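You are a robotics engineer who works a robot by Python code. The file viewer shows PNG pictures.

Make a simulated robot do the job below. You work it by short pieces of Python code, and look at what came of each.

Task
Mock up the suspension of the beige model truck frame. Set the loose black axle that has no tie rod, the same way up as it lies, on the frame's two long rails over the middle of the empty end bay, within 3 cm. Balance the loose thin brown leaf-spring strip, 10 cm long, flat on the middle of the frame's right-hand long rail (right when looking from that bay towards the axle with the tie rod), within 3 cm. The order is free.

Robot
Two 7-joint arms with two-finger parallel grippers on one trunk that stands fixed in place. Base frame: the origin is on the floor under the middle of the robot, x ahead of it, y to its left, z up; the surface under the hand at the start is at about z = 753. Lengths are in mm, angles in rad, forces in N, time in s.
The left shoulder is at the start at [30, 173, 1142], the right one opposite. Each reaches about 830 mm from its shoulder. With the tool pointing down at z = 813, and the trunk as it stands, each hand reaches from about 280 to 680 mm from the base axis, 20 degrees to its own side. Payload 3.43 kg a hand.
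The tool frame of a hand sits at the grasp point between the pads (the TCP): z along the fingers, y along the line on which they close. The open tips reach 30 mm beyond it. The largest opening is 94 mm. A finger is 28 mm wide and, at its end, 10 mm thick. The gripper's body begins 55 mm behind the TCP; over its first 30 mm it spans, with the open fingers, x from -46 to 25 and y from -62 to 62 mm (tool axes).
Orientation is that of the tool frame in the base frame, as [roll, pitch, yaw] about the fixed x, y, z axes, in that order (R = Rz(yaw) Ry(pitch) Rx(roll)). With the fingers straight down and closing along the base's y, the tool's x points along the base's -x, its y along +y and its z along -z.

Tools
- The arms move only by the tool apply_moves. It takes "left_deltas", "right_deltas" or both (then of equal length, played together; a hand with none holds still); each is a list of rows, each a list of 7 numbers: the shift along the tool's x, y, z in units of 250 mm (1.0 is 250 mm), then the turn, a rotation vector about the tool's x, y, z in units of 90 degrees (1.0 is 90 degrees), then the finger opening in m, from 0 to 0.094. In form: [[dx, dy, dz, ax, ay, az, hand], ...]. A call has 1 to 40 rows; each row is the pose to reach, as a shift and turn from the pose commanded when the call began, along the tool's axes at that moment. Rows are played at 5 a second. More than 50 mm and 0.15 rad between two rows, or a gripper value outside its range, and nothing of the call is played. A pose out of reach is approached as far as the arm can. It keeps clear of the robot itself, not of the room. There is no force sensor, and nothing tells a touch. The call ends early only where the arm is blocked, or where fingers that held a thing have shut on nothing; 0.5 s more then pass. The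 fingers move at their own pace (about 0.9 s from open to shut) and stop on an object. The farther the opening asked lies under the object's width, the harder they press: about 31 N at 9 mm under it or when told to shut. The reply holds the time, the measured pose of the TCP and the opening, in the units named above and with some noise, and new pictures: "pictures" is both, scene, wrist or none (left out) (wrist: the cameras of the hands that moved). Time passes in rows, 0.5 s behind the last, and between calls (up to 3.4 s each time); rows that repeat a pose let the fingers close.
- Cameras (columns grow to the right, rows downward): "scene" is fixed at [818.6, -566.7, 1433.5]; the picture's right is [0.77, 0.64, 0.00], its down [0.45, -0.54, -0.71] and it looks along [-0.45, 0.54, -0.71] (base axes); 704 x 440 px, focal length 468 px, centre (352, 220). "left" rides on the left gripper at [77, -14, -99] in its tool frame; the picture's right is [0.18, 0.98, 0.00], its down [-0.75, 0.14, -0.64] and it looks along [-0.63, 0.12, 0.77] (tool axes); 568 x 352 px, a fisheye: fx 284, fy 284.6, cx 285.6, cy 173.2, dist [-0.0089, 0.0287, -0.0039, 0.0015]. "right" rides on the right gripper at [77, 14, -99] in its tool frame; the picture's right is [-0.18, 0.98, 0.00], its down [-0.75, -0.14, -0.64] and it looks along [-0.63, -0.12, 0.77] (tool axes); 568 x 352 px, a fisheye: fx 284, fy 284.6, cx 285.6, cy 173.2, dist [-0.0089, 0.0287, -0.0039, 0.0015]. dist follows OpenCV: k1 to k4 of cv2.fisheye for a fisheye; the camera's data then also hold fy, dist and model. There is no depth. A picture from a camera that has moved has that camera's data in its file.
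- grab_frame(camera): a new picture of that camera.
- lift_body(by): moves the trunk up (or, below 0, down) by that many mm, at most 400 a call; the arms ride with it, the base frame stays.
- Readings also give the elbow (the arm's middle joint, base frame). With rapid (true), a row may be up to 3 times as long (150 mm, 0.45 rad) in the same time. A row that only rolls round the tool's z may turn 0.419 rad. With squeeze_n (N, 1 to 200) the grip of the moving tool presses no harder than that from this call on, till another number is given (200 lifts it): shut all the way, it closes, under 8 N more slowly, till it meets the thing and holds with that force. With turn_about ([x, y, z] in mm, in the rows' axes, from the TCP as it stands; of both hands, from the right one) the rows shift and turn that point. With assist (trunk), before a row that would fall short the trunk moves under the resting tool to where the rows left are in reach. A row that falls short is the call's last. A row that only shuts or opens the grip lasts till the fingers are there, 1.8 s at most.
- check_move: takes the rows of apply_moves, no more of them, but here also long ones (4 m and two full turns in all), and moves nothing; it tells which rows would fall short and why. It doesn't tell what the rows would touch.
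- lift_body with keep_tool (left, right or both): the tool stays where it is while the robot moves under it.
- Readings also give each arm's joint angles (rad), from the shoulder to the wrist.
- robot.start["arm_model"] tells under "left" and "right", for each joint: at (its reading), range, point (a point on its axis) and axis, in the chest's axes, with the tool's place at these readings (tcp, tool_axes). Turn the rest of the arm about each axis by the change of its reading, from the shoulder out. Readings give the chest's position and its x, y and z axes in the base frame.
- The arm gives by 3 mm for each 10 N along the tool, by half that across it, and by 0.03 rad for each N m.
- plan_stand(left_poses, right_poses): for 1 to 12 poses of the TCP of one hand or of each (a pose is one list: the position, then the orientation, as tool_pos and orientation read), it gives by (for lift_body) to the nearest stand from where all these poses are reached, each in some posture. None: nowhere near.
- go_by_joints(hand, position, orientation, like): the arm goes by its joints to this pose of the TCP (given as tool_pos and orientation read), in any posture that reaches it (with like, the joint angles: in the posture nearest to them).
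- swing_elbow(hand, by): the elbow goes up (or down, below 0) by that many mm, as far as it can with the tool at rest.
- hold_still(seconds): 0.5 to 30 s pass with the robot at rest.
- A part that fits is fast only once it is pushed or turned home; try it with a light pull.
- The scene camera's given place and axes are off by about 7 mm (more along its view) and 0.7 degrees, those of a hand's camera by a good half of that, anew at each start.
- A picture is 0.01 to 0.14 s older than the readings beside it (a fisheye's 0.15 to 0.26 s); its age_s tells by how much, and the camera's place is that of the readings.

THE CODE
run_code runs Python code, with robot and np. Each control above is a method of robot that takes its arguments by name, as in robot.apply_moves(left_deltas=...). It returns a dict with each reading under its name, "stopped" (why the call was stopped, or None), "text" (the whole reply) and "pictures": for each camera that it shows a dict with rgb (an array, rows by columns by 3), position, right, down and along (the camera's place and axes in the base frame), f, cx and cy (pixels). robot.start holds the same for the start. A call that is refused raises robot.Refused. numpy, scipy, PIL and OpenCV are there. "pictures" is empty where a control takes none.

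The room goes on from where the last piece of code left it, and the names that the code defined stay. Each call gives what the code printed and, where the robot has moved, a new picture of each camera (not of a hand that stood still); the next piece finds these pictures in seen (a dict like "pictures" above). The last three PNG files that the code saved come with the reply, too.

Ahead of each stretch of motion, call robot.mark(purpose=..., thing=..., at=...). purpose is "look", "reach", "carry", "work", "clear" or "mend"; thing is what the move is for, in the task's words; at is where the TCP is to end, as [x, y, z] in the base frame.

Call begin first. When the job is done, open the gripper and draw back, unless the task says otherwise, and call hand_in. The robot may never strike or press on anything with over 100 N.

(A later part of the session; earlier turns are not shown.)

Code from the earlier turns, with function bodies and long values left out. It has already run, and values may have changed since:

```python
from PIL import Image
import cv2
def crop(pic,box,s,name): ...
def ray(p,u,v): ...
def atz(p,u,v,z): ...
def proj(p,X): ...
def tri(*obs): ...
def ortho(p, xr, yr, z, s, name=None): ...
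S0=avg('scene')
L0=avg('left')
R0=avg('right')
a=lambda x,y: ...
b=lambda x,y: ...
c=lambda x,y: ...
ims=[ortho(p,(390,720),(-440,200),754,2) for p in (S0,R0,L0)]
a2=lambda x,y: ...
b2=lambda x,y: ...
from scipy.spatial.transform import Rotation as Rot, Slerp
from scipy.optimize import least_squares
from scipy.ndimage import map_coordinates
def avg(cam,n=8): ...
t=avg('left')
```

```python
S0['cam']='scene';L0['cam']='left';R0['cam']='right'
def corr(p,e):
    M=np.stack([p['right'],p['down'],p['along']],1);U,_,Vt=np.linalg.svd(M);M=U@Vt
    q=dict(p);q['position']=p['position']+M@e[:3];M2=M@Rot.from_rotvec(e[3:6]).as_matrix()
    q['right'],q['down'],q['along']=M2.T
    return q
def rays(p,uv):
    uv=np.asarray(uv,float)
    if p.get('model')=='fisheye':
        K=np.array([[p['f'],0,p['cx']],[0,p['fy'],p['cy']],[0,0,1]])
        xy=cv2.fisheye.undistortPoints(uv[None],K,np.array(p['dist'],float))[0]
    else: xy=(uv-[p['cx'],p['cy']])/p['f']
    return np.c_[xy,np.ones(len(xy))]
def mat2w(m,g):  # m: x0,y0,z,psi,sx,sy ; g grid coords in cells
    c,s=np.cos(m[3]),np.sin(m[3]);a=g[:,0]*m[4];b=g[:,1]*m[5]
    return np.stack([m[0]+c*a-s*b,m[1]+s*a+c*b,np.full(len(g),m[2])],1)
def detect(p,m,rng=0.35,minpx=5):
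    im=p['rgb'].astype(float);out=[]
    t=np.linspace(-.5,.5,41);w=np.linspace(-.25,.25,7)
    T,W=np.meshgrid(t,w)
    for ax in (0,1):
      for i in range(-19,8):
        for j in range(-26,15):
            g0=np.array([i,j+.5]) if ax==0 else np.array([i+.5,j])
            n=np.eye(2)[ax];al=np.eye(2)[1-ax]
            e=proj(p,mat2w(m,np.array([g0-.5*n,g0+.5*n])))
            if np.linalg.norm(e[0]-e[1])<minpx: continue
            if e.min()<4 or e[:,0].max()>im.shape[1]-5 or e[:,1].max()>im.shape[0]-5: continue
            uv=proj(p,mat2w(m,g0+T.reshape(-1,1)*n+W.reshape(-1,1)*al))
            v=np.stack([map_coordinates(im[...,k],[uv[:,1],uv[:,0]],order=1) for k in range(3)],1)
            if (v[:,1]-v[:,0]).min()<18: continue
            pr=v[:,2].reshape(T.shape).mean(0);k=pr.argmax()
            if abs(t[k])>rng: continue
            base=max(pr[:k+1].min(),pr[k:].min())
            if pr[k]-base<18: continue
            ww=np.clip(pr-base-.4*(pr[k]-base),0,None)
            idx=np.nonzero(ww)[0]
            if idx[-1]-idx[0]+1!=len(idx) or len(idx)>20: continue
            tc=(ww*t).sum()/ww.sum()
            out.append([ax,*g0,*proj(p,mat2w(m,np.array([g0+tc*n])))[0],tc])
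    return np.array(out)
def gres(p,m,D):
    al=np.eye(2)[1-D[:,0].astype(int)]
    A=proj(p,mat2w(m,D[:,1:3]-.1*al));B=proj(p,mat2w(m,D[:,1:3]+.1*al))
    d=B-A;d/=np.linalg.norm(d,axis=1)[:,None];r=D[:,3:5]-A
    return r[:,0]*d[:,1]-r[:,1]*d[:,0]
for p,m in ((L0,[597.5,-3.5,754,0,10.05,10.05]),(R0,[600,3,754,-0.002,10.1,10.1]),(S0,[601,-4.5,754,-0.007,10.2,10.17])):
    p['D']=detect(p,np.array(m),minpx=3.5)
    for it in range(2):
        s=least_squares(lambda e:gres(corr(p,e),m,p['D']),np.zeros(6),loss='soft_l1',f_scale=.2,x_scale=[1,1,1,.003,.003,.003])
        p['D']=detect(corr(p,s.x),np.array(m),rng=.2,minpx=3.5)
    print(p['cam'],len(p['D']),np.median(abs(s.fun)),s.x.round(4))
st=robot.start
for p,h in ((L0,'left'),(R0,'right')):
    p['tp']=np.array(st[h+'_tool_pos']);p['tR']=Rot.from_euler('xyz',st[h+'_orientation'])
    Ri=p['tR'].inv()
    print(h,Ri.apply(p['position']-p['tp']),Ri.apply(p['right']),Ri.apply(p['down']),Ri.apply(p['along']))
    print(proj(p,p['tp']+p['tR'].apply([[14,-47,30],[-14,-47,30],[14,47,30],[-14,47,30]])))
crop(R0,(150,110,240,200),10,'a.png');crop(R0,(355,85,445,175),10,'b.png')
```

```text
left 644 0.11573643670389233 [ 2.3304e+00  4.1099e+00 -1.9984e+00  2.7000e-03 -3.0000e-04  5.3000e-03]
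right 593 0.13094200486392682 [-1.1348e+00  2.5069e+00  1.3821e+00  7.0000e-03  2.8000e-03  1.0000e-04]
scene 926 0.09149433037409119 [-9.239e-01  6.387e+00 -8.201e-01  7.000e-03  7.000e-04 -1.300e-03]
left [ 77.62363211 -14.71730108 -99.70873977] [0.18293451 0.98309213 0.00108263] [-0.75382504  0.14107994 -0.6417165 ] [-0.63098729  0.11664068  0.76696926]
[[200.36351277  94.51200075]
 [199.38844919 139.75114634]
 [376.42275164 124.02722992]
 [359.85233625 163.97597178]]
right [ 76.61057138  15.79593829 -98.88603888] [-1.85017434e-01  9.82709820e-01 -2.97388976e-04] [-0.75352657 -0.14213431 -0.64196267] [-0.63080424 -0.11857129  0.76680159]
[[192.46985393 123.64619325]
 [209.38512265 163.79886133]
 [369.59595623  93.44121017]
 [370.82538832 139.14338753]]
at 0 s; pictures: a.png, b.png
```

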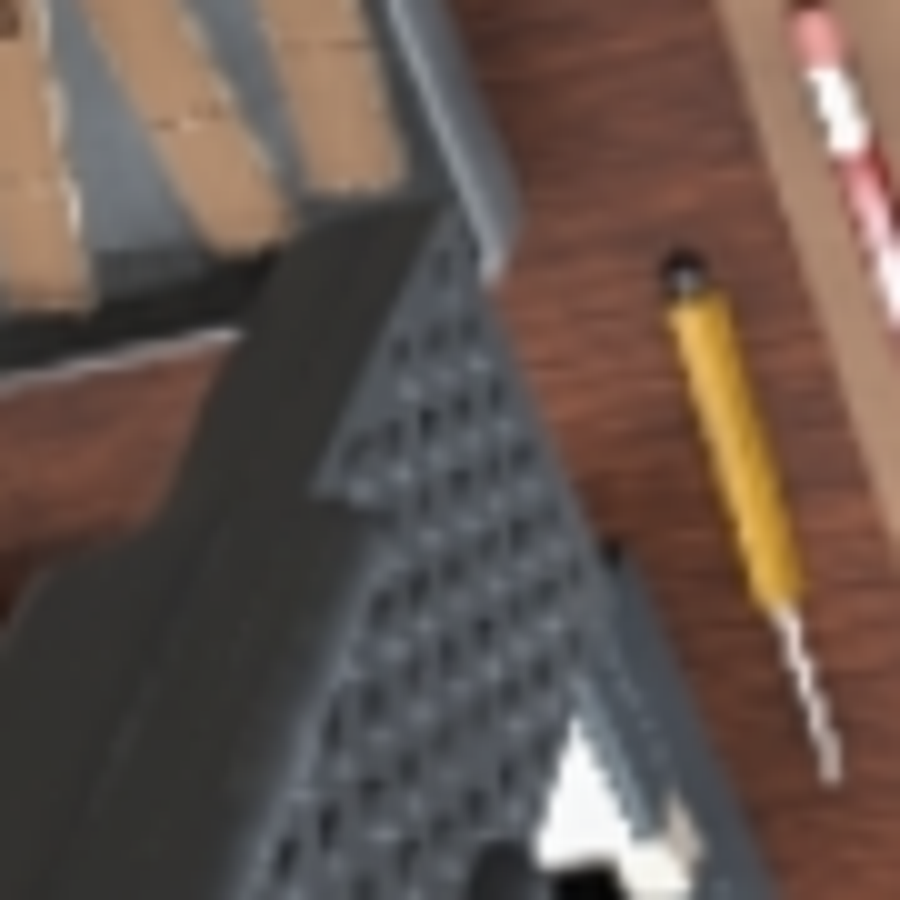

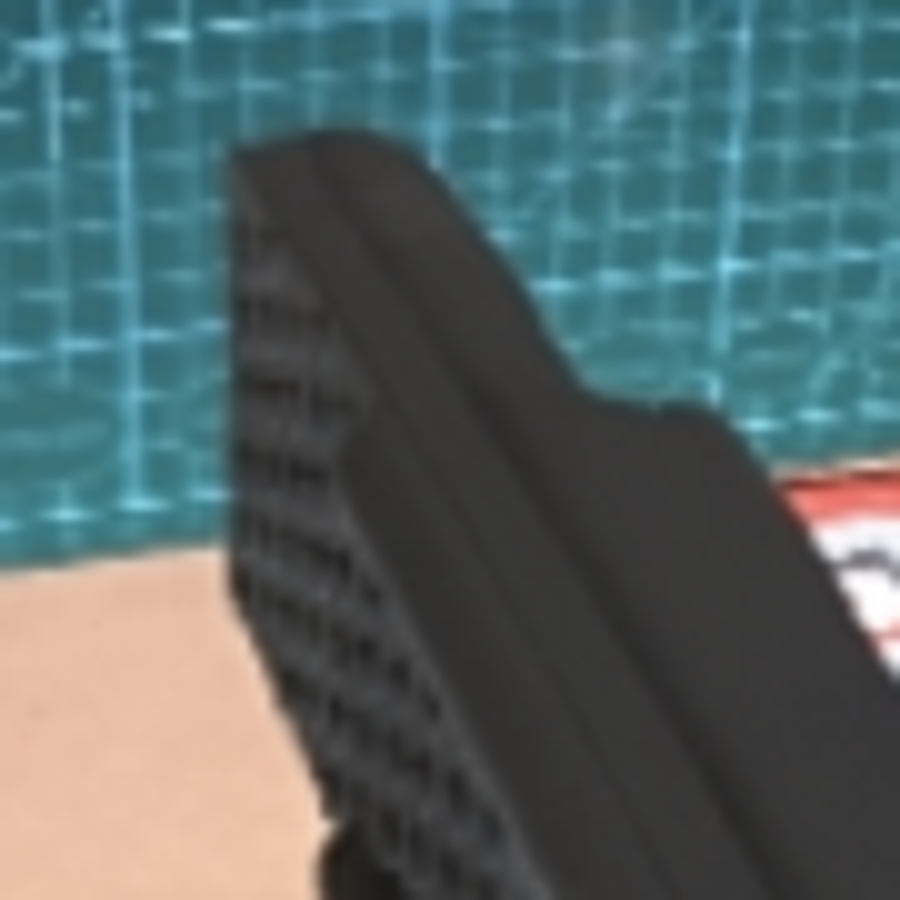

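```python
def RZ(deg): return Rot.from_euler('z',deg,degrees=True)*Rot.from_euler('xyz',[np.pi,0,np.pi])
CMD={'left':[np.array([532.9,165.4,970.5]),RZ(0),.094],'right':[np.array([503.0,-300.3,1029.6]),RZ(0),.094]}
LOG=[]
from scipy.interpolate import PchipInterpolator
def plan(h,pts,R1=None,g1=None,v=35,w=.12,nmin=3,rot_span=(0,1),g_span=(0,1)):
    p0,R0_,g0=CMD[h];R1=R0_ if R1 is None else R1;g1=g0 if g1 is None else g1
    W=np.array([p0]+[np.array(q,float) for q in pts])
    d=np.r_[0,np.cumsum(np.maximum(np.linalg.norm(np.diff(W,axis=0),axis=1),1e-3))]
    f=PchipInterpolator(d/d[-1],W);rv=(R0_.inv()*R1).as_rotvec()
    for n in range(nmin,41):
        t=(np.arange(n)+.5)/n;vel=np.minimum(1,np.minimum(t/.22,(1-t)/.3));s=np.r_[0,np.cumsum(vel)/vel.sum()]
        Pp=f(s);sr=np.clip((s-rot_span[0])/(rot_span[1]-rot_span[0]),0,1);sg=np.clip((s-g_span[0])/(g_span[1]-g_span[0]),0,1)
        if np.linalg.norm(np.diff(Pp,axis=0),axis=1).max()<=v and np.diff(sr).max()*np.linalg.norm(rv)<=w: break
    rows=[[*(R0_.inv().apply(Pp[i]-p0)/250),*(rv*sr[i]/(np.pi/2)),g0+(g1-g0)*sg[i]] for i in range(1,n+1)]
    return [[float(x) for x in r] for r in rows],[W[-1],R1,g1]
def show(h,r):
    Rm=Rot.from_euler('xyz',r[h+'_orientation'])
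    print('t',r['time'],'stopped',r['stopped'],'pos',r[h+'_tool_pos'],'err',(np.array(r[h+'_tool_pos'])-CMD[h][0]).round(1),'rot err',(Rm*CMD[h][1].inv()).as_rotvec().round(4),'grip',r[h+'_grip_width'],'q',r[h+'_joint angles'],'chest',r['chest position'])
def play(h,rows,end,**kw):
    r=robot.apply_moves(**{h+'_deltas':rows},**kw);CMD[h]=end;LOG.append((h,r,[*end]));show(h,r);return r
def go(h,pts,R1=None,g1=None,kw={},**k):
    rows,end=plan(h,pts,R1,g1,**k);return play(h,rows,end,**kw)
def shot(h,n=8):
    p=avg(h,n)
    if h!='scene':
        r=LOG[-1][1];p['tp']=np.array(r[h+'_tool_pos']);p['tR']=Rot.from_euler('xyz',r[h+'_orientation']);p['grip']=r[h+'_grip_width'];p['cmd']=[*CMD[h]]
        Ri=p['tR'].inv();print('cam in tool',Ri.apply(p['position']-p['tp']).round(2),Ri.apply(p['right']).round(4),Ri.apply(p['along']).round(4))
    return p
rows,end=plan('left',[[640,76,835]],g1=.030)
print(len(rows),robot.check_move(left_deltas=rows)['text'])
e=lambda d:list(RZ(d).as_euler('xyz'))
print(robot.plan_stand(left_poses=[[643,76,790]+e(0),[475,70,850]+e(-90)],right_poses=[[543,-350,782]+e(90),[438,-36,842]+e(90),[543,-350,782]+e(-90),[438,-36,842]+e(-90)])['text'])
robot.mark(purpose='reach',thing='loose black axle without tie rod',at=[640,76,835])
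r=play('left',rows,end);print(r['text'])
L1=shot('left');crop(L1,(130,0,430,180),5,'a.png')
```

```text
8 every row is in reach
by: None
t 2.8 stopped None pos [638.3, 76.4, 834.9] err [-1.7  0.4 -0.1] rot err [-0.0046  0.     -0.0006] grip 29.7 q [-0.091, 1.677, -0.007, 0.209, -0.349, 1.304, 0.19] chest [0.0, -0.9, 1141.7]
time: 2.8
left_tool_pos: [638.3, 76.4, 834.9]
left_orientation: [-3.137, 0.0, 3.141]
left_grip_width: 29.7
left_joint angles: [-0.091, 1.677, -0.007, 0.209, -0.349, 1.304, 0.19]
left_elbow: [345.6, 124.3, 1085.2]
right_tool_pos: [502.8, -300.3, 1029.6]
right_orientation: [-3.141, 0.001, 3.141]
right_grip_width: 93.8
right_joint angles: [0.106, 0.581, -0.11, 1.52, -0.339, 0.998, -0.017]
right_elbow: [235.5, -283.9, 1370.2]
left joints allow a turn about the tool's z of: [0.0, 0.0]
trunk travel left (down, up): [-259.0, 151.0]
chest position: [0.0, -0.9, 1141.7]
chest axes: [[1.0, 0.0, 0.0], [0.0, 1.0, 0.0], [0.0, 0.0, 1.0]]
cam in tool [ 76.39 -14.1  -99.44] [1.834e-01 9.831e-01 8.000e-04] [-0.6301  0.117   0.7677]
at 3 s; pictures: scene, left, a.png
```

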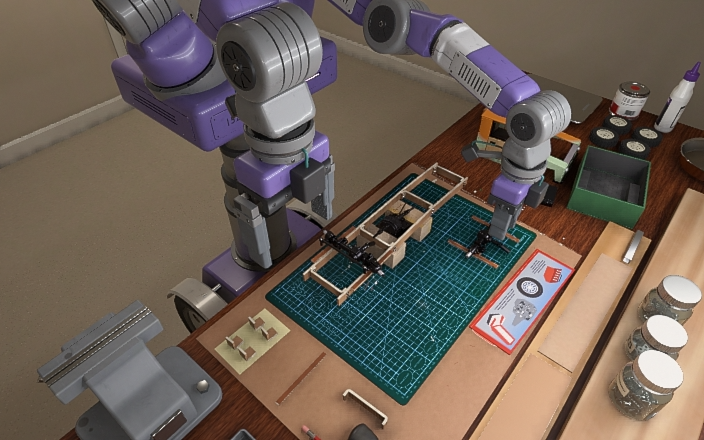

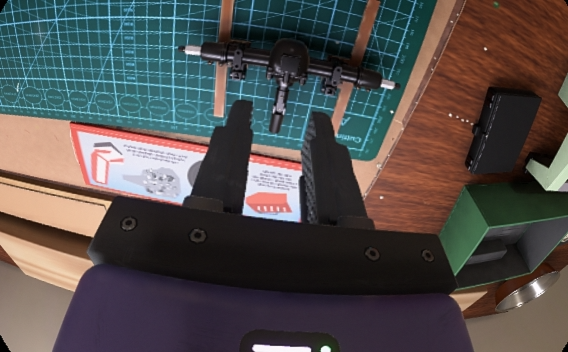

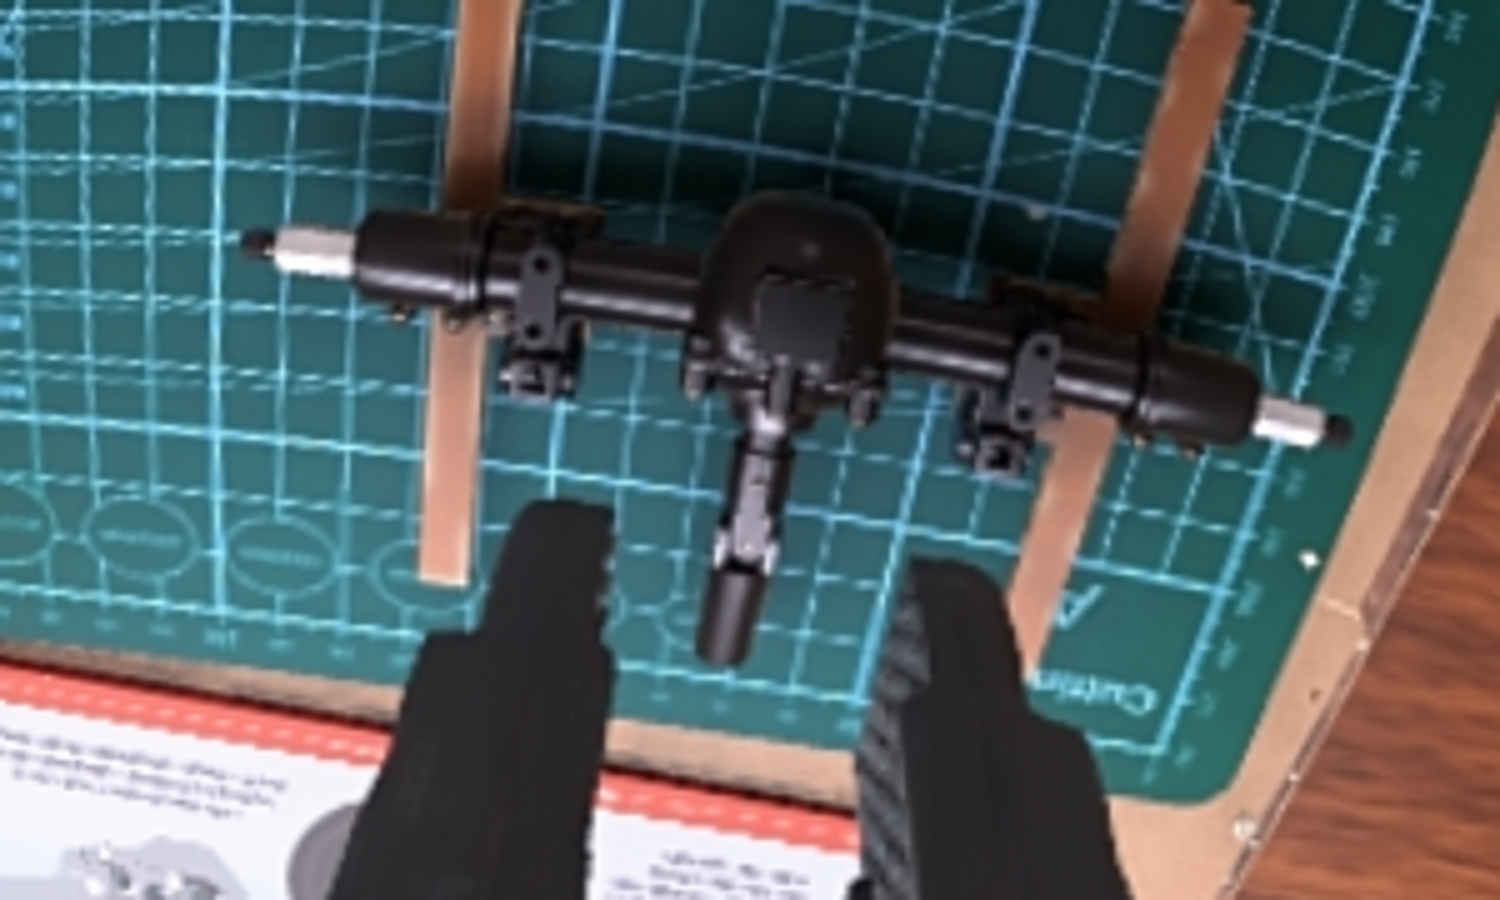

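```python
np.set_printoptions(suppress=True,linewidth=160)
def fitD(p,m,e0=np.zeros(6)):
    D=detect(corr(p,e0),np.array(m),minpx=3.5)
    for it in range(2):
        s=least_squares(lambda e:gres(corr(p,e),m,D),e0,loss='soft_l1',f_scale=.2,x_scale=[1,1,1,.003,.003,.003])
        D=detect(corr(p,s.x),np.array(m),rng=.2,minpx=3.5)
    p['D']=D;print(p['cam'],len(D),np.median(abs(s.fun)).round(3),s.x.round(4));return s.x
fitD(L1,[597.5,-3.5,754,0,10.05,10.05])
CI={'scene':0,'left':1,'right':2}
FT=[(L0,[[192.3,94.0],[191.0,139.5],[368.5,121.7],[353.0,161.0]],93.7),(R0,[[195.0,129.0],None,[377.6,99.6],[377.3,143.5]],93.8)]
def bundle(V,zp=(754,2.5)):
    def f(x):
        m=x[:6];E=x[6:24].reshape(3,6);N=x[26:].reshape(-1,6);out=[]
        for p,n in zip(V,N):
            r=gres(corr(corr(p,n),E[CI[p['cam']]]),m,p['D'])
            out.append(np.sign(r)*np.sqrt(2*(np.sqrt(1+(r/.25)**2)-1))*.5)
            out.append(n/np.r_[[.4]*3,[.001]*3])
        out+= [E[0]/np.r_[4,4,6,[.007]*3],E[1]/np.r_[2.5,2.5,3,[.005]*3],E[2]/np.r_[2.5,2.5,3,[.005]*3],[(m[2]-zp[0])/zp[1],(m[4]-m[5])/.01,(x[24]-14)/.7,(x[25]-30)/.7]]
        for p,uv,g in FT:
            q=corr(p,E[CI[p['cam']]]);sg=-1 if p['cam']=='left' else 1
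            tp=p['position']-p['tR'].apply([77,14.3*sg,-99.2])
            pr=proj(q,tp+p['tR'].apply([[x[24],-g/2,x[25]],[-x[24],-g/2,x[25]],[x[24],g/2,x[25]],[-x[24],g/2,x[25]]]))
            for a_,b_ in zip(pr,uv):
                if b_ is not None: out.append((a_-b_)/1.0)
        return np.concatenate(out)
    x0=np.r_[598,-2,754,0,10.05,10.05,np.zeros(18),14,30,np.zeros(6*len(V))]
    s=least_squares(f,x0,x_scale='jac');x=s.x;sd=np.sqrt(np.diag(np.linalg.inv(s.jac.T@s.jac)))
    print('mat',x[:6].round(4),sd[:6].round(3));print(x[6:24].reshape(3,6).round(4));print(sd[6:24].reshape(3,6).round(4));print(x[24:26]);print(x[26:].reshape(-1,6).round(4))
    for p,n in zip(V,x[26:].reshape(-1,6)): p['c']=corr(corr({k:v for k,v in p.items() if k!='c'},n),x[6:24].reshape(3,6)[CI[p['cam']]])
    return x[:6],x[6:24].reshape(3,6)
MAT,E=bundle([S0,L0,R0,L1])
ortho(L1['c'],(570,685),(0,150),771,9,'a.png')
for l,r_ in (([[646,76,795]+e(0),[475,70,850]+e(-90)],None),(None,[[543,-350,782]+e(90),[438,-36,842]+e(90)]),(None,[[543,-350,782]+e(-90),[438,-36,842]+e(-90)])):
    print(robot.plan_stand(**({'left_poses':l} if l else {'right_poses':r_}))['text'])
```

```text
left 298 0.077 [ 1.3945  2.8022 -2.5029 -0.0002  0.      0.0042]
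mat [596.1338  -0.6018 752.7599  -0.0004  10.0054   9.9992] [0.548 0.355 0.96  0.002 0.017 0.015]
[[ 2.9091  4.7799 19.3036  0.0064 -0.0018 -0.0071]
 [ 4.1691  1.1229 -0.8424  0.0002 -0.      0.0051]
 [-1.7312 -2.2918  3.4816  0.0052  0.0026 -0.0014]]
[[1.5113 1.3025 1.4403 0.0015 0.0019 0.0017]
 [0.3431 0.5286 0.814  0.0015 0.0014 0.0014]
 [0.4241 0.6026 0.8706 0.0021 0.0019 0.0016]]
[13.69063827 29.44791318]
[[ 0.0291  0.0478  0.0858  0.0001 -0.     -0.0001]
 [ 0.2361  0.2349  0.2983 -0.0002  0.0002  0.0005]
 [-0.2375 -0.0037  0.0396  0.0002 -0.0001 -0.0001]
 [-0.0461 -0.0928 -0.3857  0.0001 -0.0001 -0.0004]]
by: None
by: -100.0
by: -100.0
at 3 s; pictures: scene, a.png
```

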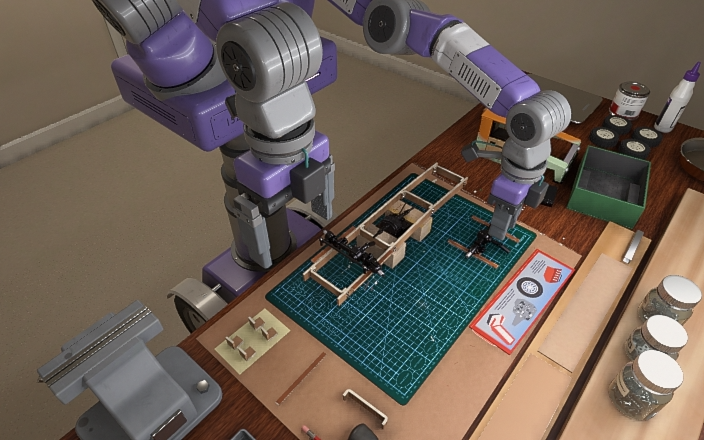

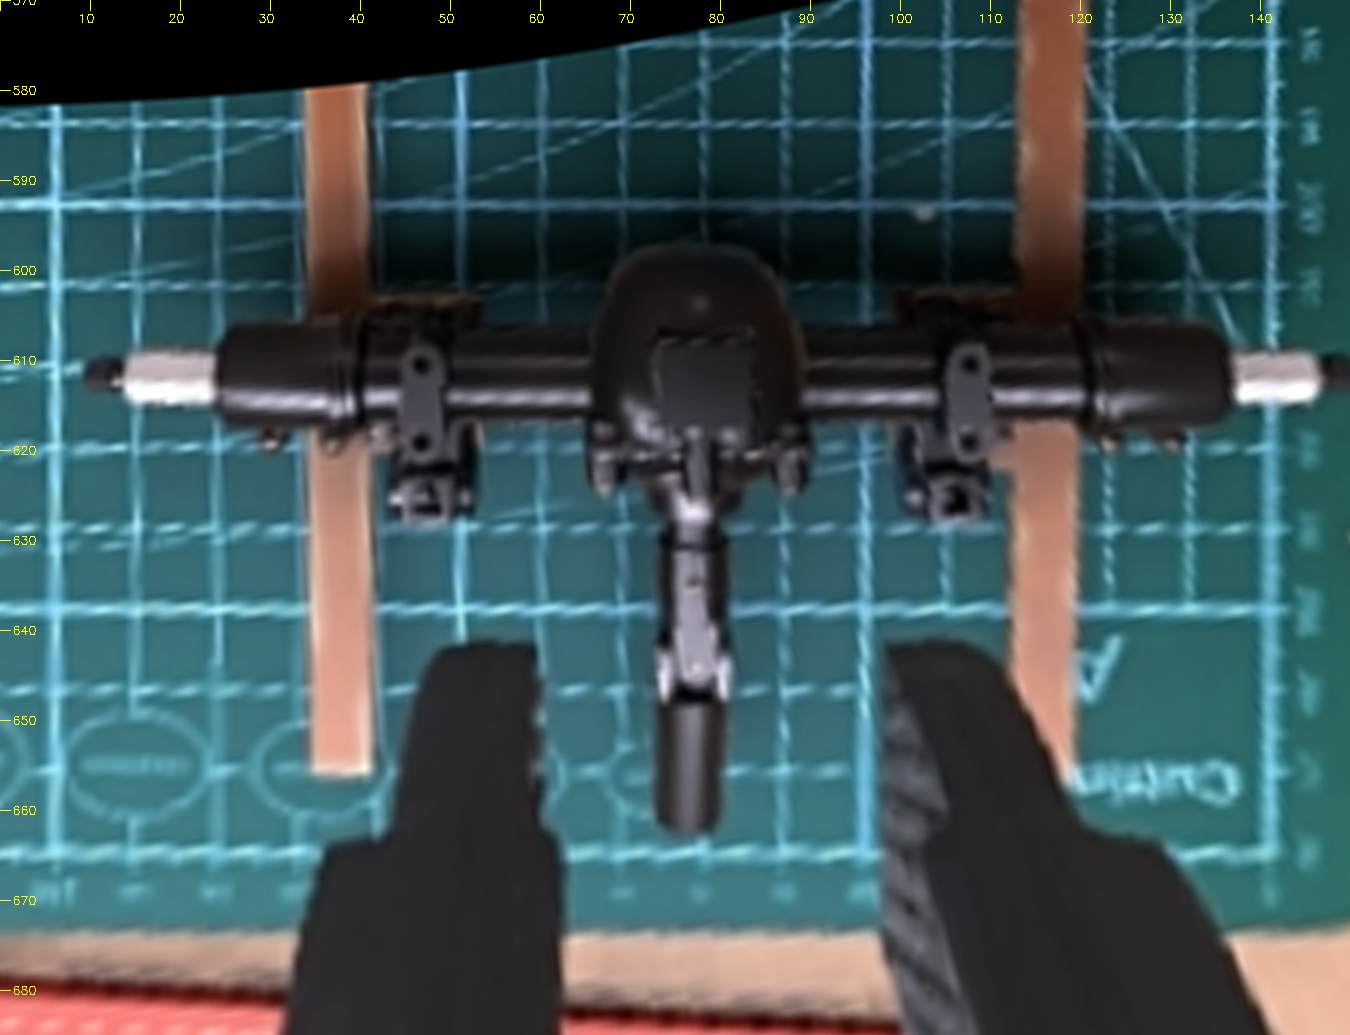

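```python
for q in ([643,77,795]+e(0),[630,77,795]+e(0),[612,77,795]+e(0),[475,70,850]+e(-90),[475,120,850]+e(90),[475,97,850]+e(0)):
    print(q[:3],round(q[5],2),robot.plan_stand(left_poses=[q])['text'])
rows,end=plan('left',[[643,77,795]]);print(robot.check_move(left_deltas=rows)['text'])
a=lambda x,y:(S0['c'],290+(x+.5)/5-.5,150+(y+.5)/5-.5)
b=lambda x,y:(R0['c'],320+(x+.5)/5-.5,(y+.5)/5-.5)
c=lambda x,y:(L0['c'],(x+.5)/5-.5,(y+.5)/5-.5)
d=lambda x,y:(L1['c'],130+(x+.5)/5-.5,(y+.5)/5-.5)
for n,o in dict(
 sp1=(a(793,456),b(914,295),c(840,276)),
 sp2=(a(910,335),b(1098,301),c(1198,318)),
 sp3=(a(1146,453),b(1038,563),c(1156,686)),
 sp4=(a(1038,584),b(868,579),d(443,582)),
 end1=(a(893,523),b(875,460),c(765,484),d(315,251)),
 end2=(a(1057,338),b(1134,447),c(1256,541),d(1289,421)),
 shaftend=(a(1094,508),b(962,580),c(993,677),d(721,657)),
 uj=(a(1054,474),b(981,543),c(992,631),d(743,560)),
 fend=(a(455,613),b(464,332),c(51,284)),
 j2=(a(508,478),b(695,180),c(272,118)),
 j3=(a(710,277),b(1082,180),c(806,100)),
 j4=(a(868,150),c(1368,176)),
 j1=(a(262,710),b(188,214)),
 railend=(a(241,741),b(126,237)),
 crumb=(a(669,507),b(793,228),c(650,179)),
 ).items():
    print(n,tri(*o))
ortho(S0['c'],(390,560),(-250,180),809,3,'a.png');None
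```

```text
[643, 77, 795] 3.14 by: None
[630, 77, 795] 3.14 by: None
[612, 77, 795] 3.14 by: -100.0
[475, 70, 850] 1.57 by: 0.0
[475, 120, 850] -1.57 by: 0.0
[475, 97, 850] 3.14 by: 0.0
left hand would fall short: row 1, 2, 3 (row 1: the arm is stretched; short by 14.0 mm and 0.0 rad; the last pose is in reach with the trunk moved by -100.0 mm; with assist the robot looks for a place from which the rows are in reach)
sp1 (array([562.1,  33.8, 753.8]), [0.3, 0.3, 0.1])
sp2 (array([563.4, 121.4, 754.3]), [0.4, 0.3, 0.3])
sp3 (array([665.8, 120.9, 756. ]), [0.3, 0.4, 0.2])
sp4 (array([665.1,  35.4, 755.5]), [0.2, 0.3, 0.4])
end1 (array([613.2,  17.5, 766.8]), [0.5, 0.4, 0.2, 0.2])
end2 (array([613. , 143.2, 767.9]), [0.8, 0.1, 0.5, 0.3])
shaftend (array([665.9,  76.9, 761.9]), [0.8, 0.4, 0.4, 0.9])
uj (array([648. ,  77.4, 766.8]), [1.1, 0.9, 0.9, 0.3])
fend (array([ 542.1, -158. ,  821.7]), [0.7, 0.4, 0.8])
j2 (array([511. , -87.7, 806.4]), [0.5, 0.2, 0.4])
j3 (array([508.3,  46.2, 807.1]), [0.5, 0.6, 0.3])
j4 (array([513.6, 155. , 803.6]), [0.2, 0.2])
j1 (array([ 511.9, -219.9,  807.3]), [0.2, 0.2])
railend (array([ 515.5, -234.6,  809. ]), [0.6, 0.6])
crumb (array([540.1, -17.8, 752.6]), [0.5, 0.5, 0.0])
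at 3 s; pictures: scene, a.png
```

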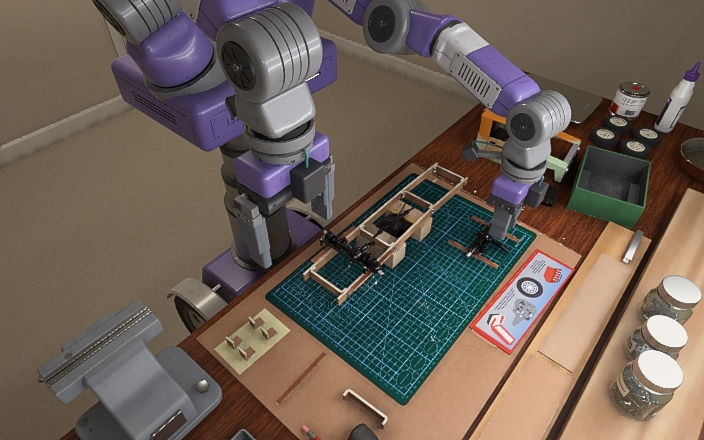

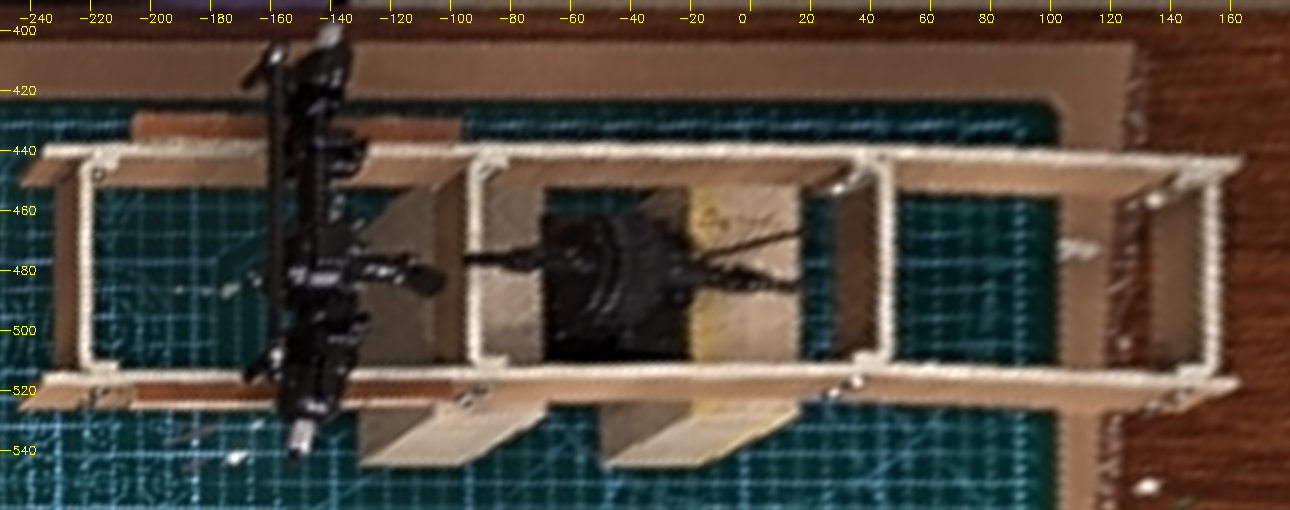

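```python
robot.mark(purpose='reach',thing='loose black axle without tie rod',at=[641,77.3,790])
r=robot.lift_body(by=-100,keep_tool='left');LOG.append(('left',r,[*CMD['left']]));show('left',r);print(r['right_tool_pos'],r['right_orientation'])
LEAN=Rot.from_euler('y',-5,degrees=True)
RG=LEAN*RZ(0);print(RG.apply([0,0,1]))
rows,end=plan('left',[[641.5,77.3,790]],RG,.022,v=15,rot_span=(0,.7),g_span=(0,.5))
print(len(rows),robot.check_move(left_deltas=rows)['text'])
```

```text
t 3.2 stopped None pos [638.4, 76.4, 834.9] err [-1.6  0.4 -0.1] rot err [-0.0046  0.     -0.0006] grip 29.7 q [-0.091, 1.677, -0.007, 0.209, -0.349, 1.304, 0.19] chest [0.0, -0.9, 1141.7]
[502.8, -300.3, 1029.7] [-3.141, 0.001, 3.141]
[ 0.08715574  0.         -0.9961947 ]
5 every row is in reach
at 3 s; pictures: scene
```

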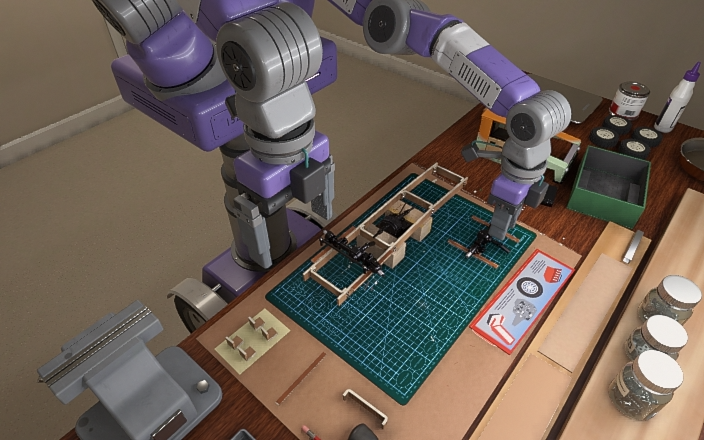

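```python
print(r['text'])
for deg in (5,8,10):
    RG=Rot.from_euler('y',-deg,degrees=True)*RZ(0)
    w=np.array([641.5,77.3,790])-RG.apply([0,0,205]);print(deg,np.linalg.norm(w-[30,172.5,1141.7]),robot.plan_stand(left_poses=[[641.5,77.3,790]+list(RG.as_euler('xyz'))])['text'])
print(np.linalg.norm(np.array([638.4,76.4,834.9+205])-[30,172.5,1141.7]))
```

```text
time: 3.2
left_tool_pos: [638.4, 76.4, 834.9]
left_orientation: [-3.137, 0.0, 3.141]
left_grip_width: 29.7
left_joint angles: [-0.091, 1.677, -0.007, 0.209, -0.349, 1.304, 0.19]
left_elbow: [344.9, 123.5, 1088.0]
left hand out of reach, approached as far as the arm can: row 1
right_tool_pos: [502.8, -300.3, 1029.7]
right_orientation: [-3.141, 0.001, 3.141]
right_grip_width: 93.8
right_joint angles: [0.106, 0.581, -0.11, 1.52, -0.339, 0.998, -0.017]
right_elbow: [235.5, -283.9, 1370.2]
trunk travel left (down, up): [-259.0, 151.0]
chest position: [0.0, -0.9, 1141.7]
chest axes: [[1.0, 0.0, 0.0], [0.0, 1.0, 0.0], [0.0, 0.0, 1.0]]
5 619.0425196028827 by: None
8 609.119619848572 by: None
10 602.6364190580704 by: -100.0
624.2988146713079
at 3 s; pictures: scene
```

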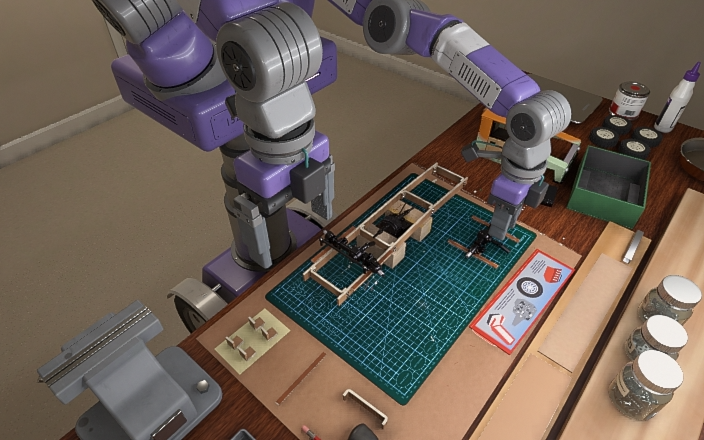

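```python
RG=Rot.from_euler('y',-10,degrees=True)*RZ(0)
rows,end=plan('left',[[641.3,77.3,790]],RG,.022,v=15,rot_span=(0,.7),g_span=(0,.5))
t=robot.check_move(left_deltas=rows)['text'];print(t)
if 'every row' in t:
    r=play('left',rows,end)
    L2=shot('left');crop(L2,(110,0,470,200),4,'a.png')
```

```text
every row is in reach
t 4.6 stopped None pos [639.3, 77.4, 790.6] err [-2.   0.1  0.6] rot err [-0.0006 -0.0025  0.0005] grip 22.2 q [-0.084, 1.489, -0.051, 0.787, -0.452, 0.763, 0.365] chest [-0.4, 0.6, 1143.7]
cam in tool [ 76.35 -13.9  -99.69] [ 0.1832  0.9831 -0.0005] [-0.6304  0.1179  0.7672]
at 5 s; pictures: scene, left, a.png
```

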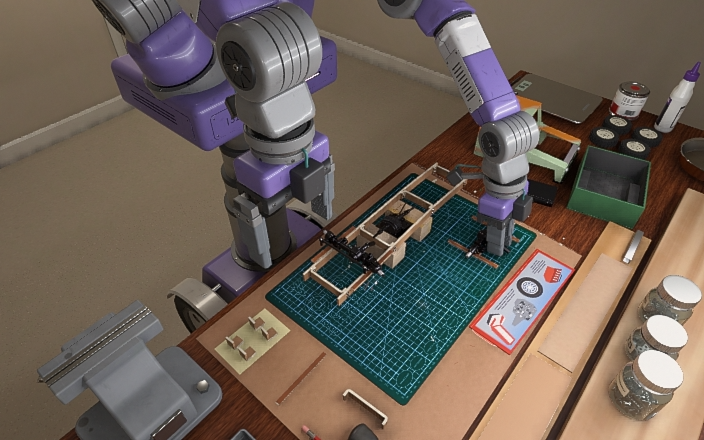

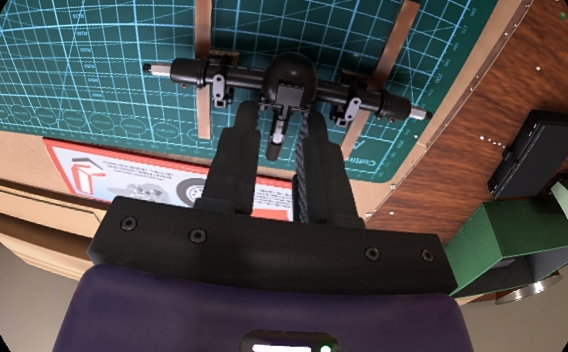

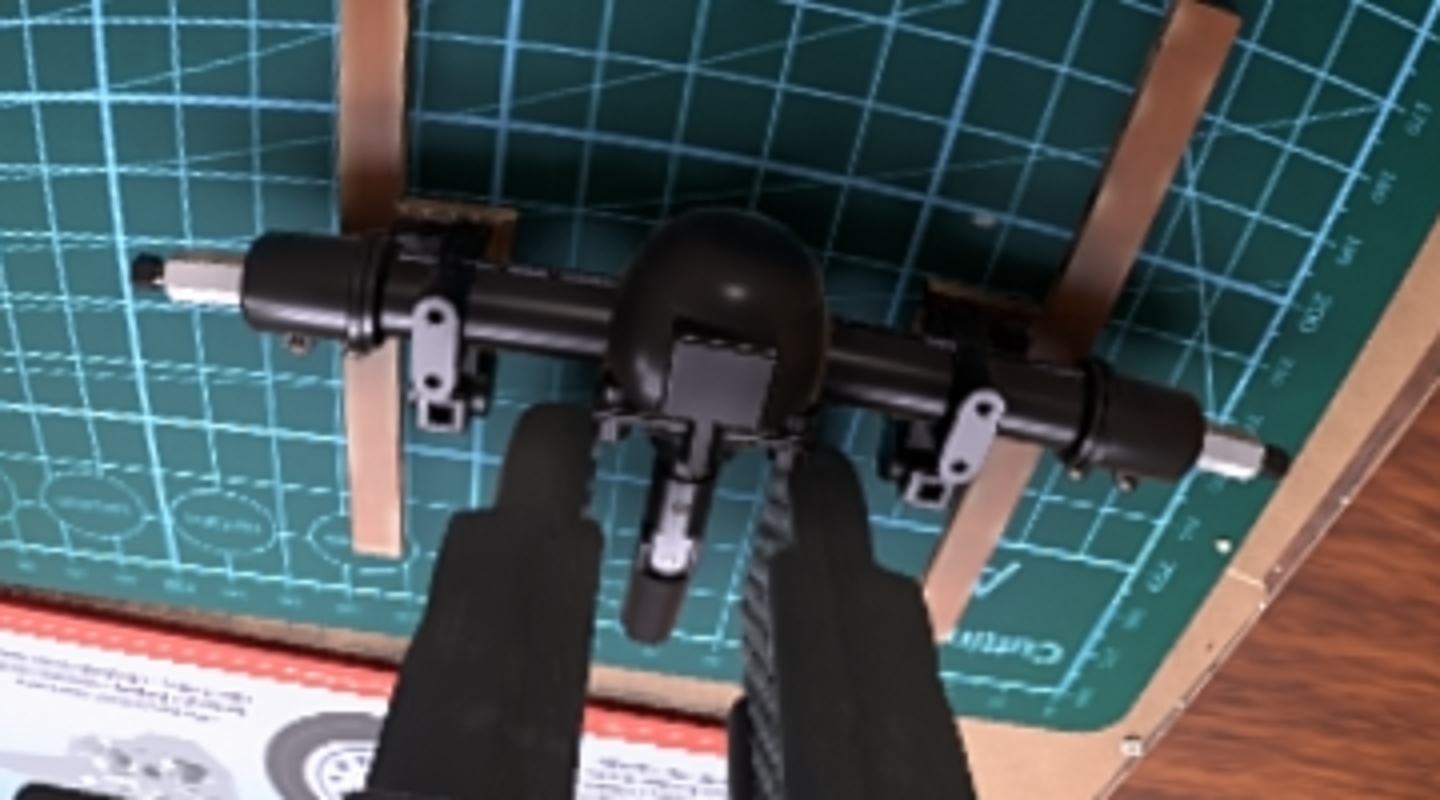

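```python
CMD['left'][0]=np.array([639.5,77.4,790.4])
r=play('left',[[0,0,0,0,0,0,0.]],[CMD['left'][0],RG,0.],squeeze_n=22)
L3=shot('left');crop(L3,(110,0,470,200),4,'a.png')
fitD(L2,MAT,E[1]);MAT,E=bundle([S0,L0,R0,L1,L2])
```

```text
t 6.1 stopped None pos [639.8, 77.1, 790.5] err [ 0.3 -0.3  0.1] rot err [-0.0006 -0.0025  0.0005] grip 7.6 q [-0.086, 1.491, -0.051, 0.782, -0.45, 0.766, 0.365] chest [-0.3, 0.7, 1143.7]
cam in tool [ 76.44 -13.8  -99.71] [ 0.1833  0.9831 -0.0001] [-0.6304  0.1176  0.7673]
left 202 0.069 [ 3.9688  0.3847 -1.6382  0.0009 -0.0015  0.0031]
mat [596.4137  -0.4288 753.1418   0.0003  10.0103  10.0035] [0.518 0.328 0.88  0.002 0.016 0.014]
[[ 3.5585  4.6155 18.5264  0.0064 -0.0023 -0.0076]
 [ 4.226   1.2387 -1.3174 -0.0001 -0.      0.0039]
 [-1.8244 -2.2172  3.2801  0.0042  0.0033 -0.0017]]
[[1.4743 1.2804 1.3628 0.0015 0.0019 0.0017]
 [0.3292 0.5083 0.7802 0.0012 0.0013 0.0013]
 [0.4224 0.5998 0.8577 0.0021 0.0018 0.0016]]
[13.69412005 29.22401133]
[[ 0.0356  0.0461  0.0823  0.0001 -0.     -0.0002]
 [ 0.3446  0.3374  0.4483 -0.0005  0.0005  0.001 ]
 [-0.232   0.1045  0.052   0.     -0.0001 -0.0001]
 [ 0.0773  0.1442 -0.1339 -0.0002  0.0001  0.    ]
 [-0.2078 -0.3847 -0.4743  0.0006 -0.0006 -0.0011]]
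at 6 s; pictures: scene, left, a.png
```

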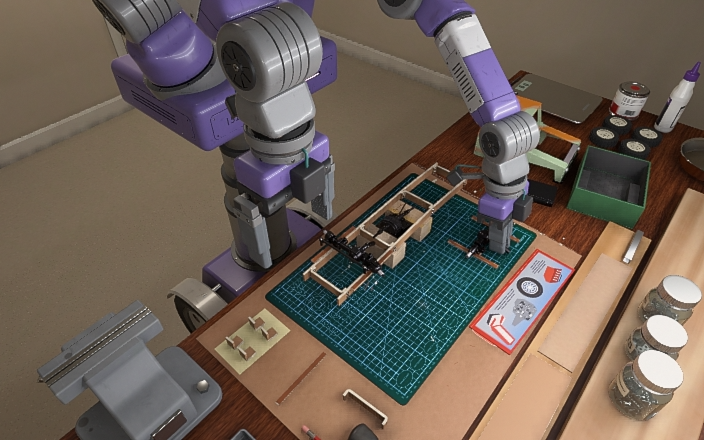

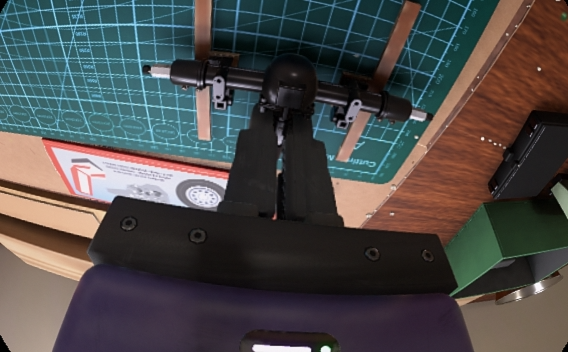

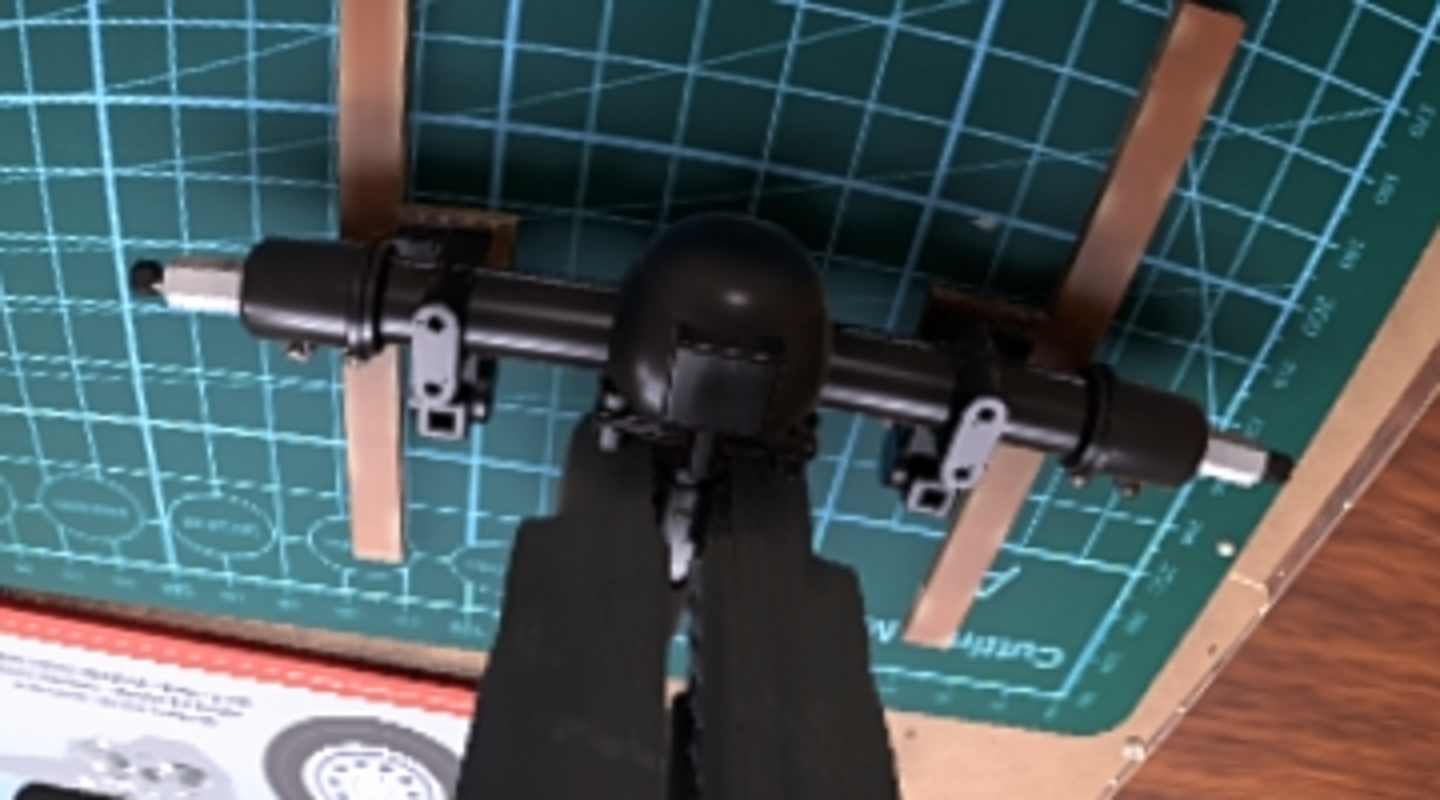

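```python
RP=Rot.from_euler('z',-90,degrees=True)*RG
rows,end=plan('left',[[636,77.4,828],[605,77,870],[530,76,878],[477.2,75,862]],RP,v=28,w=.14,rot_span=(.15,.97))
t=robot.check_move(left_deltas=rows)['text'];print(len(rows),t)
if 'every row' in t:
    robot.mark(purpose='carry',thing='loose black axle without tie rod',at=[477,75,844])
    r=play('left',rows,end)
    L4=shot('left');crop(L4,(110,0,470,200),4,'a.png');S4=shot('scene');crop(S4,(370,130,500,240),9,'b.png')
```

```text
19 every row is in reach
t 10.2 stopped None pos [477.7, 75.6, 862.0] err [0.5 0.6 0. ] rot err [-0.0045 -0.0016  0.0015] grip 7.6 q [0.147, 0.986, 0.29, 1.723, -0.787, 0.602, -0.862] chest [-0.3, 0.7, 1143.7]
cam in tool [ 75.99 -14.43 -99.65] [ 0.1852  0.9827 -0.0001] [-0.6307  0.119   0.7668]
at 10 s; pictures: scene, left, a.png, b.png
```

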